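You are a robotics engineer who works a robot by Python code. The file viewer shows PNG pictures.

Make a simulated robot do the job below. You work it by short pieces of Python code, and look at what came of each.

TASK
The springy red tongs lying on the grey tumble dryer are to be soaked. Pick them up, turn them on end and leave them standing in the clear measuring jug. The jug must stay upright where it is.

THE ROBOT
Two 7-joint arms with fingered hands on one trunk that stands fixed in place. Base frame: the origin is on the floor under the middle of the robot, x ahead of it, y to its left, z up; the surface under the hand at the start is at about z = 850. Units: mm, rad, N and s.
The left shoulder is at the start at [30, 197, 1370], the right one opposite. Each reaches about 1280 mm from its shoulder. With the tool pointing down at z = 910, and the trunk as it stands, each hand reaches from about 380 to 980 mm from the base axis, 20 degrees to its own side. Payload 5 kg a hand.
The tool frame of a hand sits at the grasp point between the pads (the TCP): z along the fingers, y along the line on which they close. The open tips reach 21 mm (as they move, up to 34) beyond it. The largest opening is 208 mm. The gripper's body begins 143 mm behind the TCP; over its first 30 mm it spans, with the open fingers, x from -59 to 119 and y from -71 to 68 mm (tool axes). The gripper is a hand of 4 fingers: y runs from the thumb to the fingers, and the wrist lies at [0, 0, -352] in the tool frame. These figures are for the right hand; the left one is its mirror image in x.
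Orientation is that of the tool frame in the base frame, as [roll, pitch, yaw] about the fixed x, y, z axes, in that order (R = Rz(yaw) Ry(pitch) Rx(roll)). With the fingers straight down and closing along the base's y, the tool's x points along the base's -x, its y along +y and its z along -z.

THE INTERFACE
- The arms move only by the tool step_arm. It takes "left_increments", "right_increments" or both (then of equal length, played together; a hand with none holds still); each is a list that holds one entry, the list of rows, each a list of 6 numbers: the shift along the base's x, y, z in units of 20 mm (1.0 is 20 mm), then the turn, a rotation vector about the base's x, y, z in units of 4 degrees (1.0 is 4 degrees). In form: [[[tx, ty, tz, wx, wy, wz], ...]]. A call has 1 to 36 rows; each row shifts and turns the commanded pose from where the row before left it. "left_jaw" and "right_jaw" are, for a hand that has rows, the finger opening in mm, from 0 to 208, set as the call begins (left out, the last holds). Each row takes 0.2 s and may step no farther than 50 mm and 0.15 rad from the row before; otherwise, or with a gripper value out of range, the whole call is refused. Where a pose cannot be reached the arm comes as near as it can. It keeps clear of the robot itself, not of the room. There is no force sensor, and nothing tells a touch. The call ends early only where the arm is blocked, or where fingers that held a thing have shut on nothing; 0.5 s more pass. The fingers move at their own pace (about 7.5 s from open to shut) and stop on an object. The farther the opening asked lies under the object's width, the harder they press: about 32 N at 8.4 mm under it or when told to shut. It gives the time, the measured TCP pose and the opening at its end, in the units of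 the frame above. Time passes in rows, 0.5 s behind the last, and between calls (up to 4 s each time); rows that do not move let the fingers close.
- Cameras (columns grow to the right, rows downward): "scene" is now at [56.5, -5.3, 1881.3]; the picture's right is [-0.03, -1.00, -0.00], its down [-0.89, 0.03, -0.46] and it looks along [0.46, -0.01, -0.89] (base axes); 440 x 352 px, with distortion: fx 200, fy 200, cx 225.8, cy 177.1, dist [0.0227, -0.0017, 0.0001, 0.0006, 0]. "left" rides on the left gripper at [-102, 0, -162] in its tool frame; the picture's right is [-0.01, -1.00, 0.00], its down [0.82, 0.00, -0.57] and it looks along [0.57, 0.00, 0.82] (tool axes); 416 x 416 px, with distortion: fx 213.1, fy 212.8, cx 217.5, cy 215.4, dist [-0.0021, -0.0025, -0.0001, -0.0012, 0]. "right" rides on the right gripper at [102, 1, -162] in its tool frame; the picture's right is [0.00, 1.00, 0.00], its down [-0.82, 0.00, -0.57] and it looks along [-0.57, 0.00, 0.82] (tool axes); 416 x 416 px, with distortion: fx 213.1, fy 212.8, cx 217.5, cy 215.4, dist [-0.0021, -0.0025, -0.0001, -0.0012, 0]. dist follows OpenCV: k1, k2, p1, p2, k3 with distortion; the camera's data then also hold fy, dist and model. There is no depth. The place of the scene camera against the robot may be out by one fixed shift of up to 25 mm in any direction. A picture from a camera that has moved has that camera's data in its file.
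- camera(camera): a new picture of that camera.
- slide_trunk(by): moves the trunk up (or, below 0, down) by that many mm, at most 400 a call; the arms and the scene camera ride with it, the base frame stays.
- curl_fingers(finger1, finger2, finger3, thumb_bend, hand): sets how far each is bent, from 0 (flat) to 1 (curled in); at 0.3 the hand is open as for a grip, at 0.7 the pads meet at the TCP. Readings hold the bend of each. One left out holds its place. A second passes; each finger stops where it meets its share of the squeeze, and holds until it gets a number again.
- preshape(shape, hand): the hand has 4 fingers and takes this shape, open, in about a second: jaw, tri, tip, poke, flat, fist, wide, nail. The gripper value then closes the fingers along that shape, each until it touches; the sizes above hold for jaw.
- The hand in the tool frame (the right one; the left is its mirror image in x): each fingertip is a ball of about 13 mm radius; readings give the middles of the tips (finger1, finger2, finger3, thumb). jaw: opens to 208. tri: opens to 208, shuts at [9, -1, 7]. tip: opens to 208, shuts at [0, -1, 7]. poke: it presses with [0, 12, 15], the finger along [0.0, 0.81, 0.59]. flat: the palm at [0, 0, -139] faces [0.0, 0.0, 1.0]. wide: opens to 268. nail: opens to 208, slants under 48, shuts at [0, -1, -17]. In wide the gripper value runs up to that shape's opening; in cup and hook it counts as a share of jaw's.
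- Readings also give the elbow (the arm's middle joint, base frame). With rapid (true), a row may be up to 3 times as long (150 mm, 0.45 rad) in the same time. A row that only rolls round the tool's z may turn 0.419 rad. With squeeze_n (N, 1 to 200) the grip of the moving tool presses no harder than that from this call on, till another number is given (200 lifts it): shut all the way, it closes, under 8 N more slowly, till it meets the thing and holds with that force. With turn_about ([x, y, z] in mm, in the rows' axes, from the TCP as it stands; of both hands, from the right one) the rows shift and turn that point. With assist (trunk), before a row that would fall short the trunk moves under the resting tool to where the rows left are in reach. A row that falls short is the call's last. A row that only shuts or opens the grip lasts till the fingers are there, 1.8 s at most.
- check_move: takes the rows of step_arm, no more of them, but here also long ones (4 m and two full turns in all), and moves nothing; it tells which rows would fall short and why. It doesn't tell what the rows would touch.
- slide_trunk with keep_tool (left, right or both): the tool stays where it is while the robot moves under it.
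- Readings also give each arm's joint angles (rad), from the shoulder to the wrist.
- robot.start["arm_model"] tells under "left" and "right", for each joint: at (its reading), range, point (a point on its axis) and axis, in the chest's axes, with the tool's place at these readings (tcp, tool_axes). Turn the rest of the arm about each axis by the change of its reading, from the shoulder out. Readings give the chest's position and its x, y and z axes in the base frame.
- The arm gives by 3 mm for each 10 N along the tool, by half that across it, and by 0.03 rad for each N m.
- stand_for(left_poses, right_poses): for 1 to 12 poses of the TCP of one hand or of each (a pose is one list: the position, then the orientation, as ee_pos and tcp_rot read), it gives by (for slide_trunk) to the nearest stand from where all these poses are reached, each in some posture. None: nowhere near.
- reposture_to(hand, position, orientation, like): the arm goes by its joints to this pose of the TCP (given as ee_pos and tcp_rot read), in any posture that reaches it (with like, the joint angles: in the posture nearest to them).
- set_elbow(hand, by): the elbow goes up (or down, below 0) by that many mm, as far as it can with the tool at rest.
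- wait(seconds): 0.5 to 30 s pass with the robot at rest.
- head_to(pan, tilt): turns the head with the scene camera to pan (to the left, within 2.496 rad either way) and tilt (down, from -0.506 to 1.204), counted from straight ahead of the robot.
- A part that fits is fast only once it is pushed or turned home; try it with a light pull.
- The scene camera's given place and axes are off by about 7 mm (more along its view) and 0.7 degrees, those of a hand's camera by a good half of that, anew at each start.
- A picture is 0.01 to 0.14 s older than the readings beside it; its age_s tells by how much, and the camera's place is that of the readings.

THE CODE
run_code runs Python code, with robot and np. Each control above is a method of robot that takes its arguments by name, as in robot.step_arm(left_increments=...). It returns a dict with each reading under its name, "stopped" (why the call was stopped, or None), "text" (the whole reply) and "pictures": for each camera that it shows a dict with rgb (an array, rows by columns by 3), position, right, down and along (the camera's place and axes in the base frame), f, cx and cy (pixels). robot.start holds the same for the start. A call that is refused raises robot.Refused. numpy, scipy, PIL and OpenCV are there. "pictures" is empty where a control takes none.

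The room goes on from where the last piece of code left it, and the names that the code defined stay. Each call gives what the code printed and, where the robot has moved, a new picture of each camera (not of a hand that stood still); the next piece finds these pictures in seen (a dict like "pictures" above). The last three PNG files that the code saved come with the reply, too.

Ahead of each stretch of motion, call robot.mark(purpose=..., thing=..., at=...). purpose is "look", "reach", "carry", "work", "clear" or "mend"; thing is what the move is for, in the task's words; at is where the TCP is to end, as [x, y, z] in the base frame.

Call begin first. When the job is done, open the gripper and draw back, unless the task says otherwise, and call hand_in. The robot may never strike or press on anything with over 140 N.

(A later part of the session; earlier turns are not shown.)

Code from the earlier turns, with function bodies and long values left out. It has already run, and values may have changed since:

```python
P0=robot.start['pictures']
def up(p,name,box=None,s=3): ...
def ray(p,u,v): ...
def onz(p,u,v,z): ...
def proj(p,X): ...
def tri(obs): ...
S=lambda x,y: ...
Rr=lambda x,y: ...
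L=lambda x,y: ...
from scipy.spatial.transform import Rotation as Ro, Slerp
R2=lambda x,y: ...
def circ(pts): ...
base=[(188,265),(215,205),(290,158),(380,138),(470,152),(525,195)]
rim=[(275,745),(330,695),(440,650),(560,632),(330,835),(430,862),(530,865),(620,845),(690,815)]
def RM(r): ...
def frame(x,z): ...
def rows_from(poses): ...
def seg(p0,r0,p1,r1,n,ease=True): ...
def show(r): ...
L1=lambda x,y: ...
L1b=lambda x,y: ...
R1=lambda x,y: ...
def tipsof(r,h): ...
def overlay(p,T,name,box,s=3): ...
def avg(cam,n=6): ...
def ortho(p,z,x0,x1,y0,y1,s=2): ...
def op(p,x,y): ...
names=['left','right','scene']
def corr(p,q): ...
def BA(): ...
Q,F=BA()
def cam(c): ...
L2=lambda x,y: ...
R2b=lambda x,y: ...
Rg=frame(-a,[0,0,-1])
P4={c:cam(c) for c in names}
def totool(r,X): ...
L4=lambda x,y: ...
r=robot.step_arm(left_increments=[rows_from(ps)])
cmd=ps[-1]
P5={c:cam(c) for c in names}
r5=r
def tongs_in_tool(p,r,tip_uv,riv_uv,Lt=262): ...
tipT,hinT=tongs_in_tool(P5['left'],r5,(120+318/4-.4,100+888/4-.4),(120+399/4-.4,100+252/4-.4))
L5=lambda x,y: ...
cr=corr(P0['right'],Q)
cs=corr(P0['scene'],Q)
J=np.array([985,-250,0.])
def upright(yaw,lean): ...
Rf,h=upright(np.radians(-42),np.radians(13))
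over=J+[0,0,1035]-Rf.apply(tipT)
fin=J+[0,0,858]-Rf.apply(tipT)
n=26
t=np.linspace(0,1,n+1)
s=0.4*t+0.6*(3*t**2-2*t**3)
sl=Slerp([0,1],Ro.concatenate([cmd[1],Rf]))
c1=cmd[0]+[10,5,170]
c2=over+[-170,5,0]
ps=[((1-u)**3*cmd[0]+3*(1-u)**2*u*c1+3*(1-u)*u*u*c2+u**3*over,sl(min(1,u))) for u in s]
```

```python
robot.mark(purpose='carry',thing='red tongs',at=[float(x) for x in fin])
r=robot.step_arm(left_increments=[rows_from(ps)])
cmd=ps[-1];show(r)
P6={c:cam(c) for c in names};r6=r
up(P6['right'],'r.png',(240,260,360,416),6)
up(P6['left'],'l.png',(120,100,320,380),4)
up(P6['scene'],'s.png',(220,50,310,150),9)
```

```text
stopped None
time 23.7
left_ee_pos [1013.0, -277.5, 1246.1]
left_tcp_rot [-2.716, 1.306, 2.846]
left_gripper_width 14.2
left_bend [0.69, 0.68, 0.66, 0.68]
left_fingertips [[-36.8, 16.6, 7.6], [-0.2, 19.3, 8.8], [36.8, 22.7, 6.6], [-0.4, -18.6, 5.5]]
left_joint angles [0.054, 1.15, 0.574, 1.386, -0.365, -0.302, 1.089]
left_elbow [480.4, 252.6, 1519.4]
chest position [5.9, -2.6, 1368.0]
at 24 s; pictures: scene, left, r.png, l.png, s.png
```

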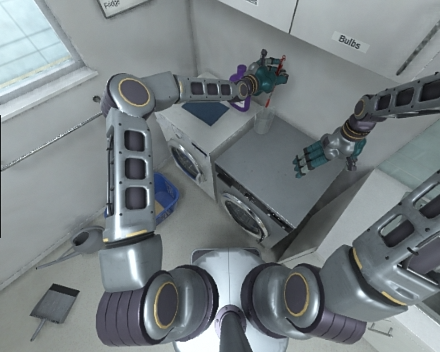

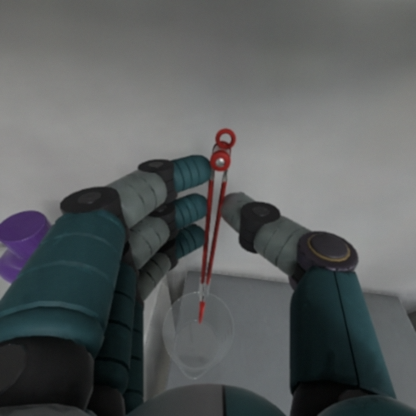

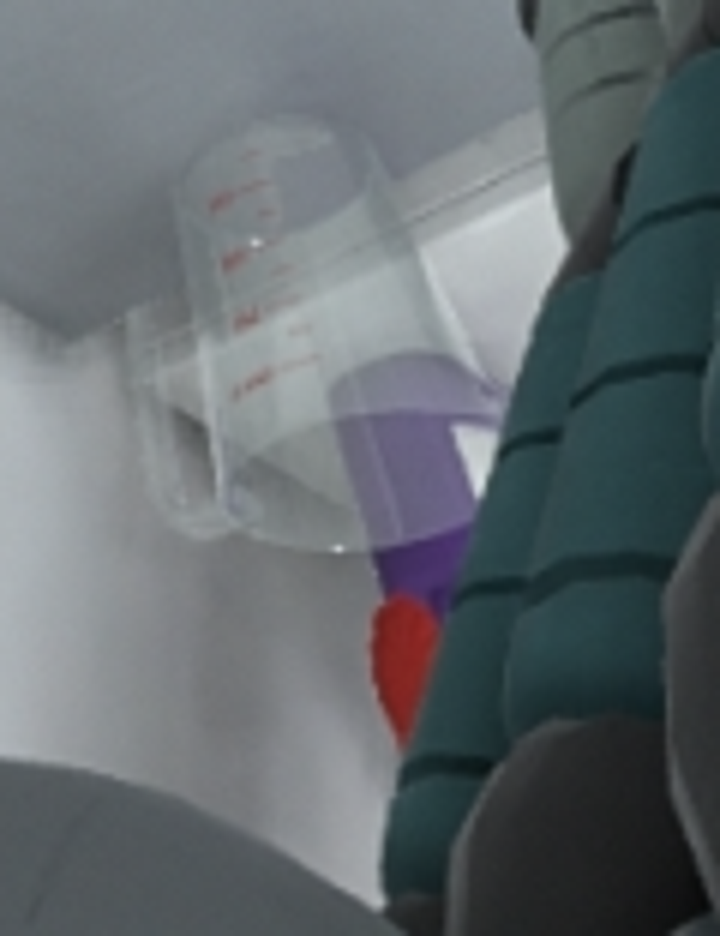

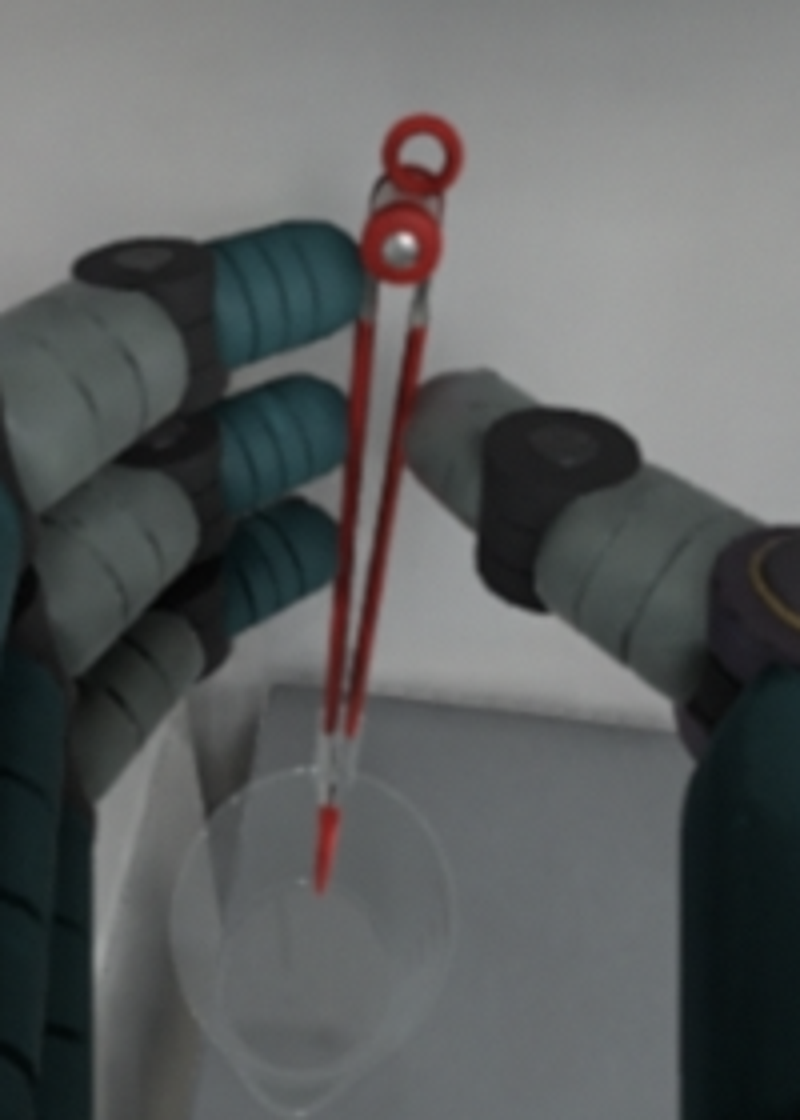

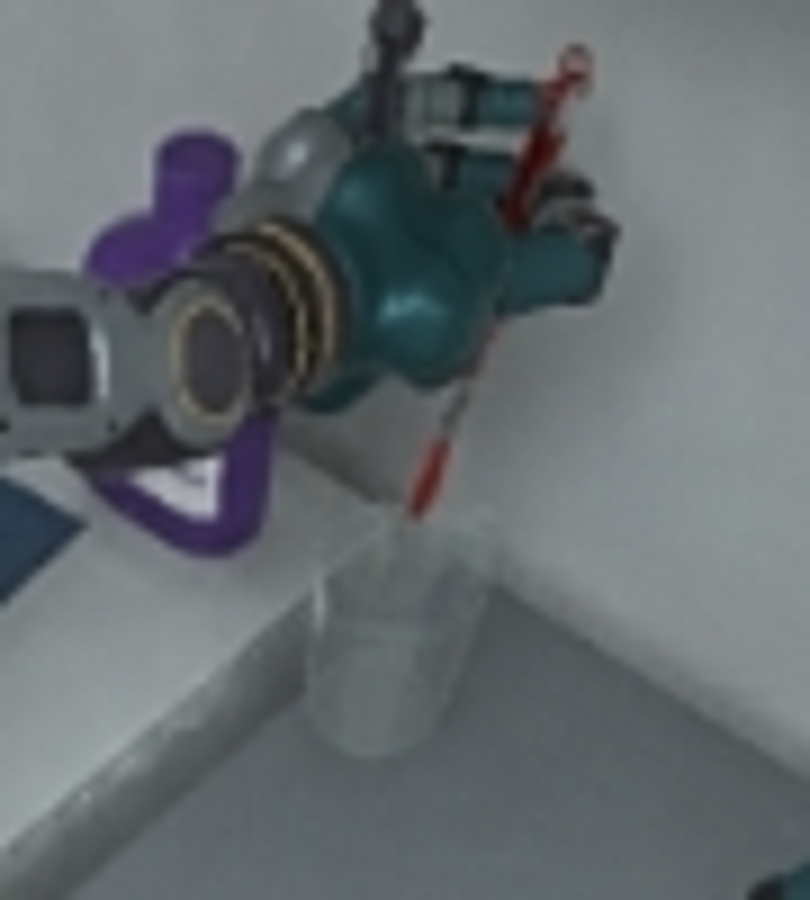

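```python
def mk(p,x0,y0,s): 
    pc=corr(p,Q);return lambda x,y:(pc,x0+(x+.5)/s-.5,y0+(y+.5)/s-.5)
L6=mk(P6['left'],120,100,4);R6=mk(P6['right'],240,260,6);S6=mk(P6['scene'],220,50,9)
tp,e=tri([L6(320,892),R6(400,594),S6(415,517)]);print(tp,e,totool(r6,tp),tipT)
rl=[(313,768),(400,790),(447,850),(458,915),(440,985),(200,835),(250,785),(170,920),(185,1000)]
for z in (990,995,1000):print(z,circ([onz(*L6(*p),z) for p in rl]))
print('bottom',circ([onz(*L6(*p),853) for p in [(305,882),(380,925),(230,925),(215,990),(240,1050),(300,1078),(360,1055)]]))
```

```text
[ 984.3 -252.5 1038.3] [np.float64(3.5), np.float64(2.0), np.float64(2.1)] [209.64866314  22.77853615  12.57403419] [212.84194515  24.76081318  11.55627047]
990 (array([ 987.5, -254.6,   60.7]), array([-1.2,  1.2,  1.2, -0.1, -1.6, -0.7, -0.2,  0.5,  0.8]))
995 (array([ 986.7, -253.7,   60. ]), array([-1.2,  1.2,  1.2, -0.1, -1.5, -0.7, -0.2,  0.5,  0.8]))
1000 (array([ 985.9, -252.8,   59.2]), array([-1.2,  1.1,  1.2, -0.1, -1.5, -0.7, -0.2,  0.5,  0.8]))
bottom (array([ 987.5, -253.8,   47.7]), array([-1.3,  0.4,  1.1,  0.4, -0.7, -0.7,  0.7]))
at 24 s; pictures: none, as the robot has not moved
```

```python
fin=cmd[0]+[2,-1,-178]
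robot.mark(purpose='carry',thing='red tongs',at=[float(x) for x in fin])
ps=seg(cmd[0],cmd[1],fin,Rf,16)
r=robot.step_arm(left_increments=[rows_from(ps)])
cmd=ps[-1];print(fin);show(r)
P7={c:cam(c) for c in names};r7=r
up(P7['right'],'r.png',(240,260,360,416),7)
up(P7['left'],'l.png',(120,100,320,380),4)
up(P7['scene'],'s.png',(220,50,310,150),9)
```

```text
[1016.2821481  -279.16772792 1067.70708051]
stopped None
time 27.2
left_ee_pos [1014.4, -276.2, 1068.4]
left_tcp_rot [-2.708, 1.306, 2.852]
left_gripper_width 13.2
left_bend [0.69, 0.68, 0.66, 0.68]
left_fingertips [[-36.8, 16.6, 7.6], [-0.2, 19.3, 8.8], [36.8, 22.7, 6.6], [-0.4, -18.6, 5.5]]
left_joint angles [0.161, 1.456, 0.639, 1.257, -0.613, -0.374, 1.079]
left_elbow [506.4, 253.0, 1374.9]
chest position [6.6, -2.4, 1370.3]
at 27 s; pictures: scene, left, r.png, l.png, s.png
```

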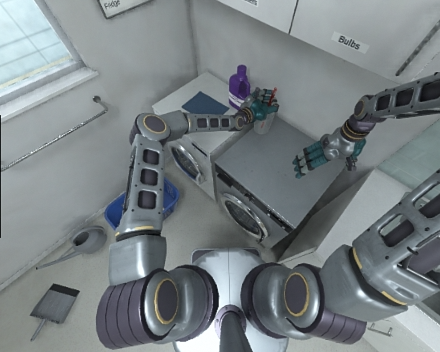

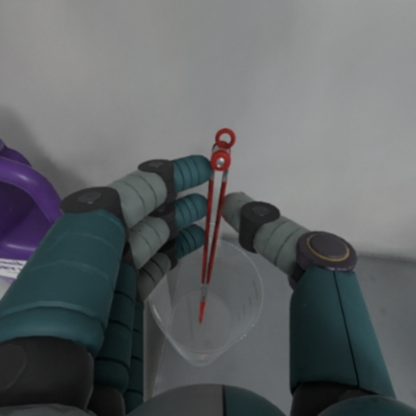

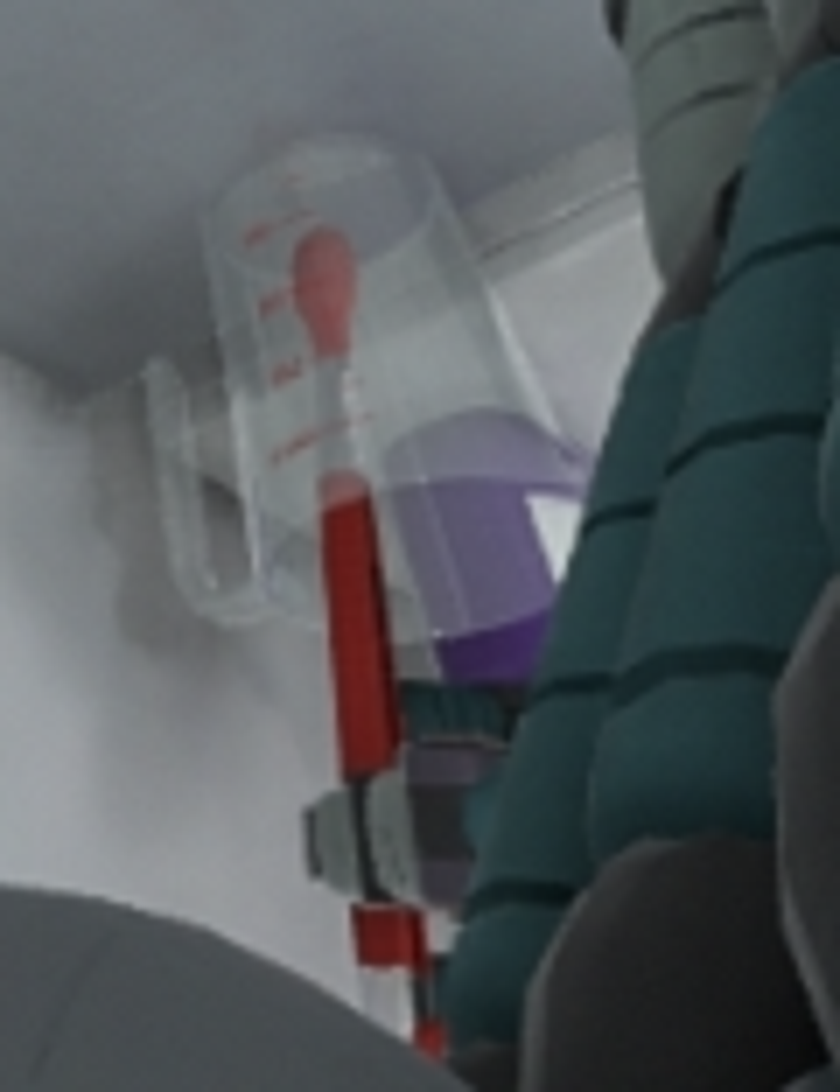

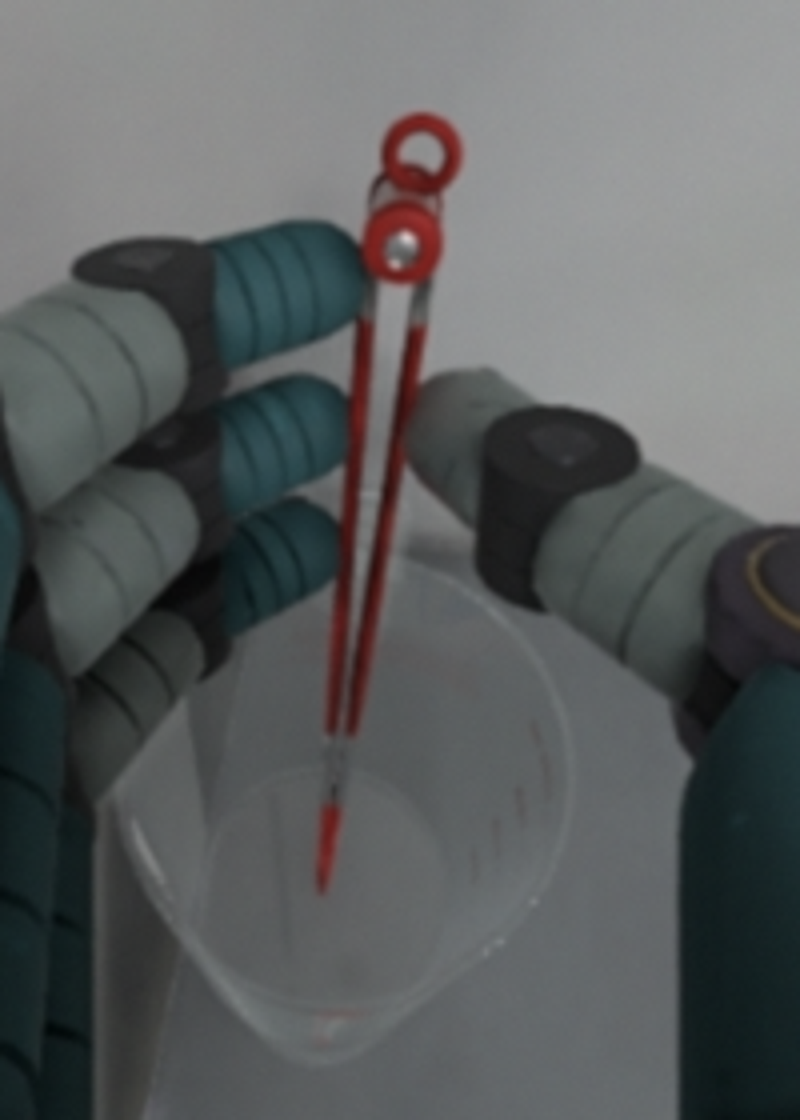

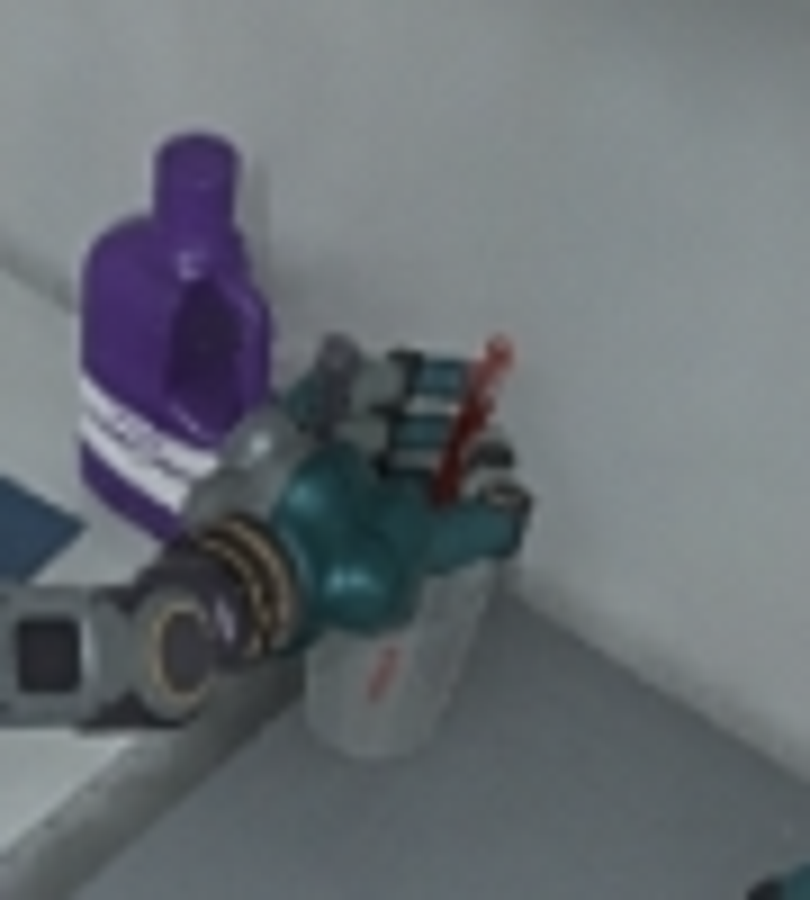

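```python
fin=cmd[0]+[0,0,-6]
ps=seg(cmd[0],cmd[1],fin,Rf,2)
r=robot.step_arm(left_increments=[rows_from(ps)]);cmd=ps[-1]
robot.mark(purpose='clear',thing='red tongs',at=[float(x) for x in fin])
r=robot.step_arm(left_increments=[[[0,0,0,0,0,0]]],left_jaw=65)
show(r)
P8={c:cam(c) for c in names};r8=r
up(P8['right'],'r.png',(240,260,360,416),7)
up(P8['left'],'l.png',(120,100,320,380),4)
```

```text
stopped None
time 29.6
left_ee_pos [1014.8, -275.9, 1062.4]
left_tcp_rot [-2.715, 1.303, 2.848]
left_gripper_width 67.5
left_bend [0.58, 0.58, 0.57, 0.57]
left_fingertips [[-36.7, 44.6, 7.9], [-0.4, 44.6, 8.0], [37.5, 47.3, 7.8], [-0.3, -49.4, 4.1]]
left_joint angles [0.162, 1.464, 0.639, 1.25, -0.62, -0.372, 1.079]
left_elbow [509.2, 248.1, 1368.9]
chest position [5.6, -2.7, 1369.0]
at 30 s; pictures: scene, left, r.png, l.png
```

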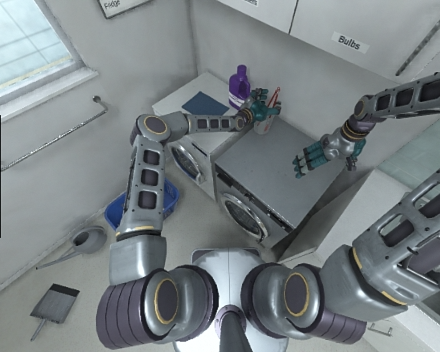

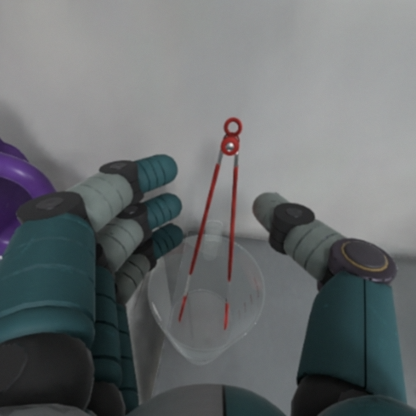

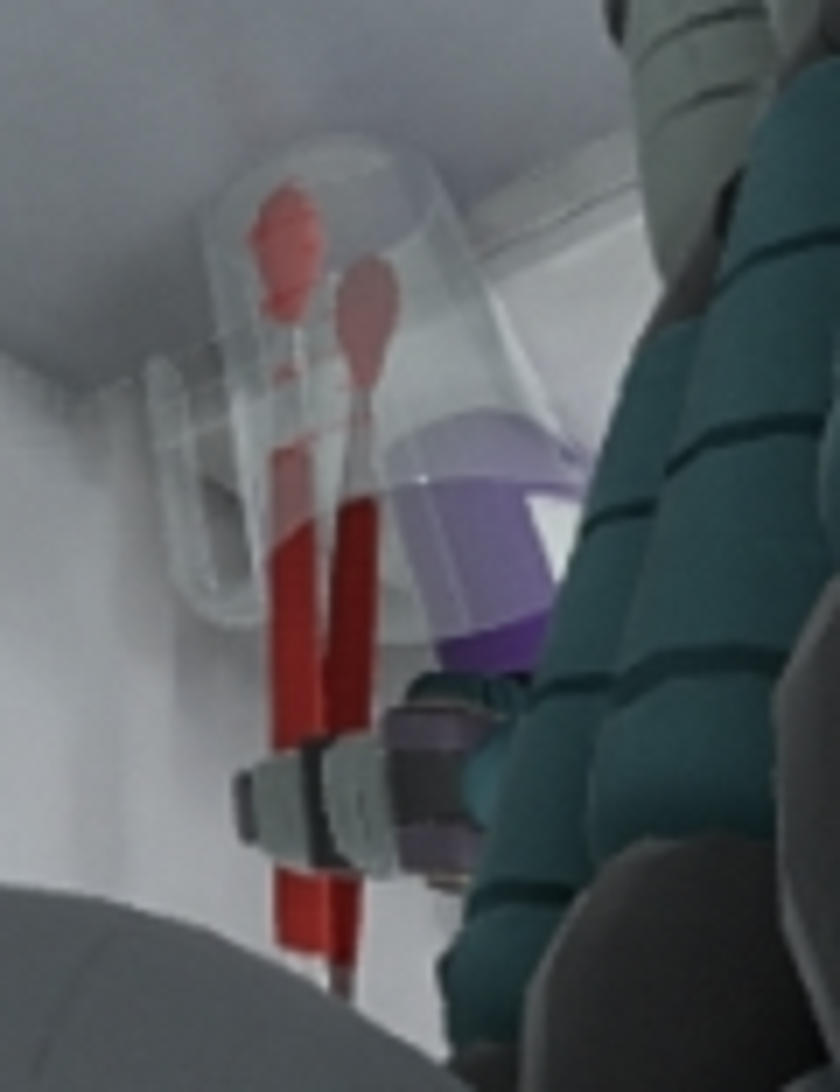

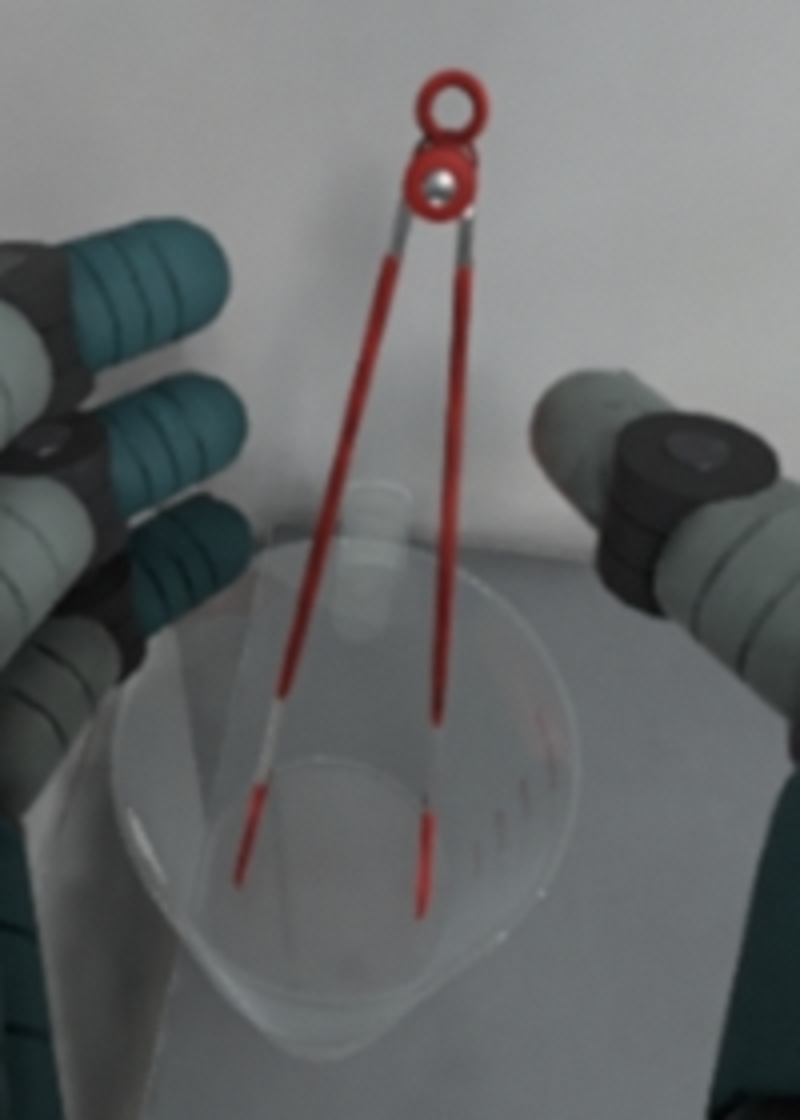

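```python
back=cmd[0]+Rf.apply([0,0,-220])+[0,0,25]
robot.mark(purpose='clear',thing='red tongs',at=[float(x) for x in back])
ps=seg(cmd[0],cmd[1],back,Rf,13)
r=robot.step_arm(left_increments=[rows_from(ps)],left_jaw=140);cmd=ps[-1]
show(r)
P9={c:cam(c) for c in names}
up(P9['scene'],'s.png',(190,50,370,260),5)
im=np.hstack([P0['right']['rgb'][260:416,240:360],P9['right']['rgb'][260:416,240:360]])
up({'rgb':im},'r.png',None,5)
```

```text
stopped None
time 32.7
left_ee_pos [855.4, -134.0, 1140.8]
left_tcp_rot [-2.716, 1.303, 2.845]
left_gripper_width 135.1
left_bend [0.43, 0.43, 0.43, 0.45]
left_fingertips [[-37.0, 82.5, 8.5], [-0.4, 81.6, 8.0], [37.4, 82.1, 8.7], [0.0, -85.3, 5.8]]
left_joint angles [0.405, 1.07, 0.6, 1.936, -0.525, -0.625, 1.012]
left_elbow [439.3, 407.6, 1508.3]
chest position [5.4, -3.0, 1369.7]
at 33 s; pictures: scene, left, s.png, r.png
```

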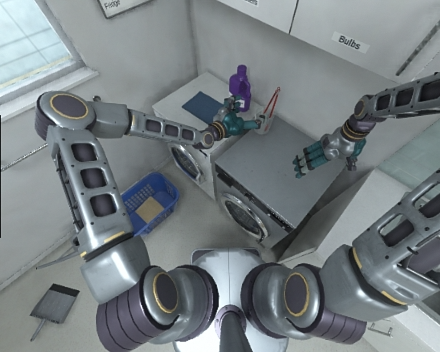

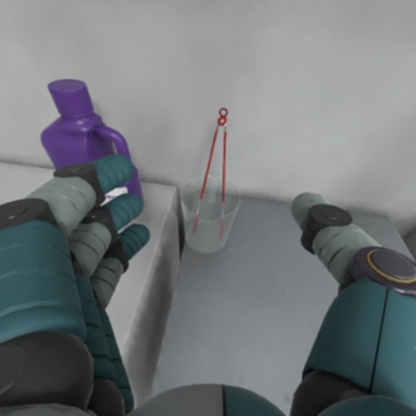

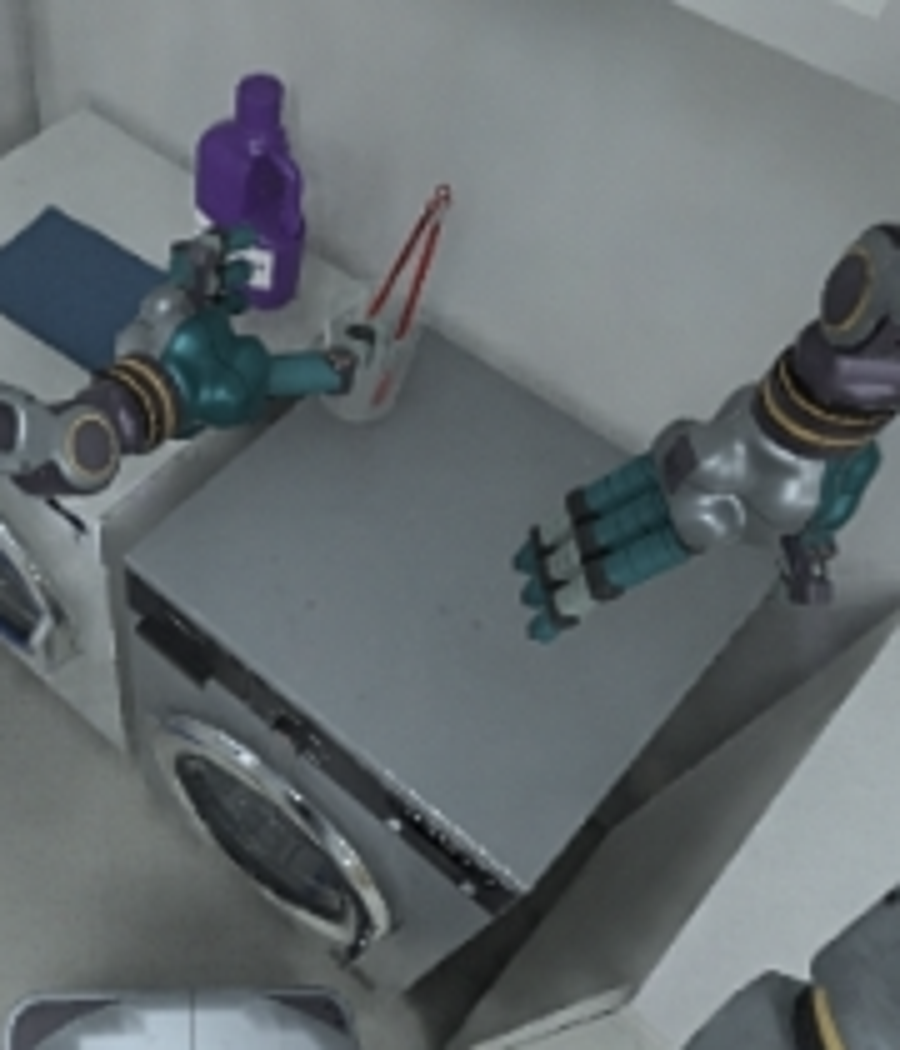

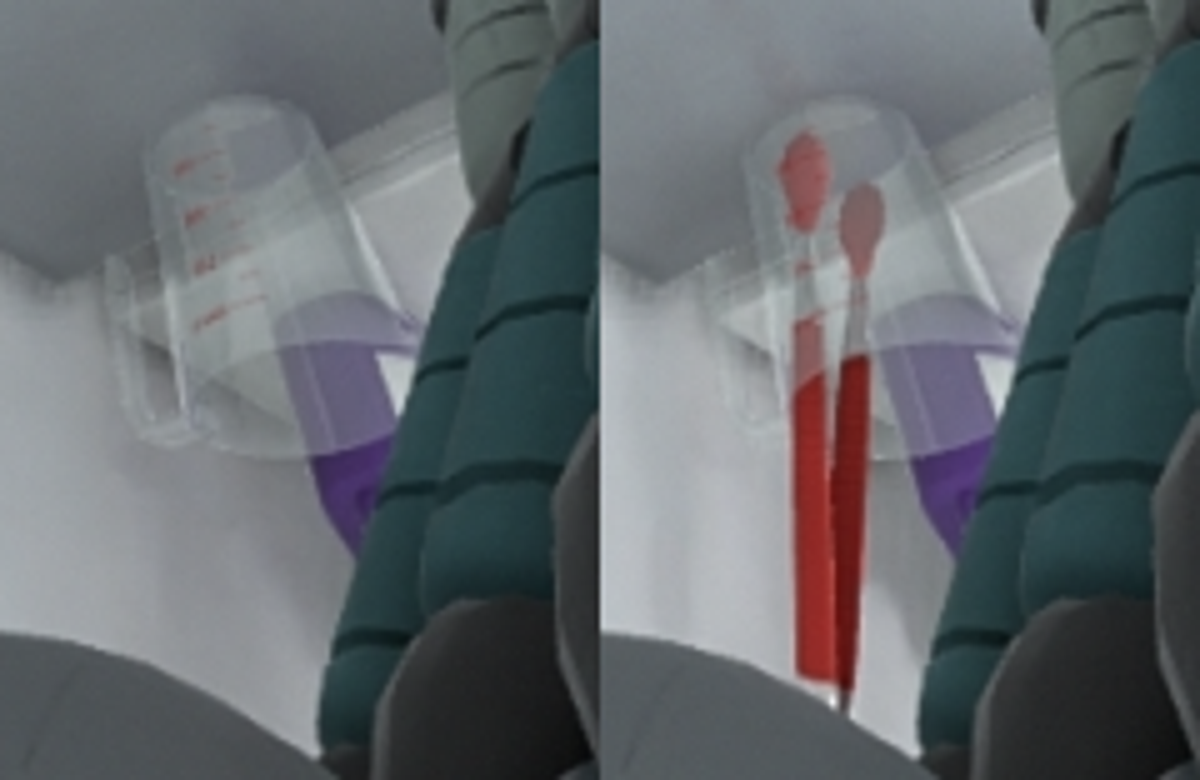

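Request:
hand_in()

```text
Handed in.
```

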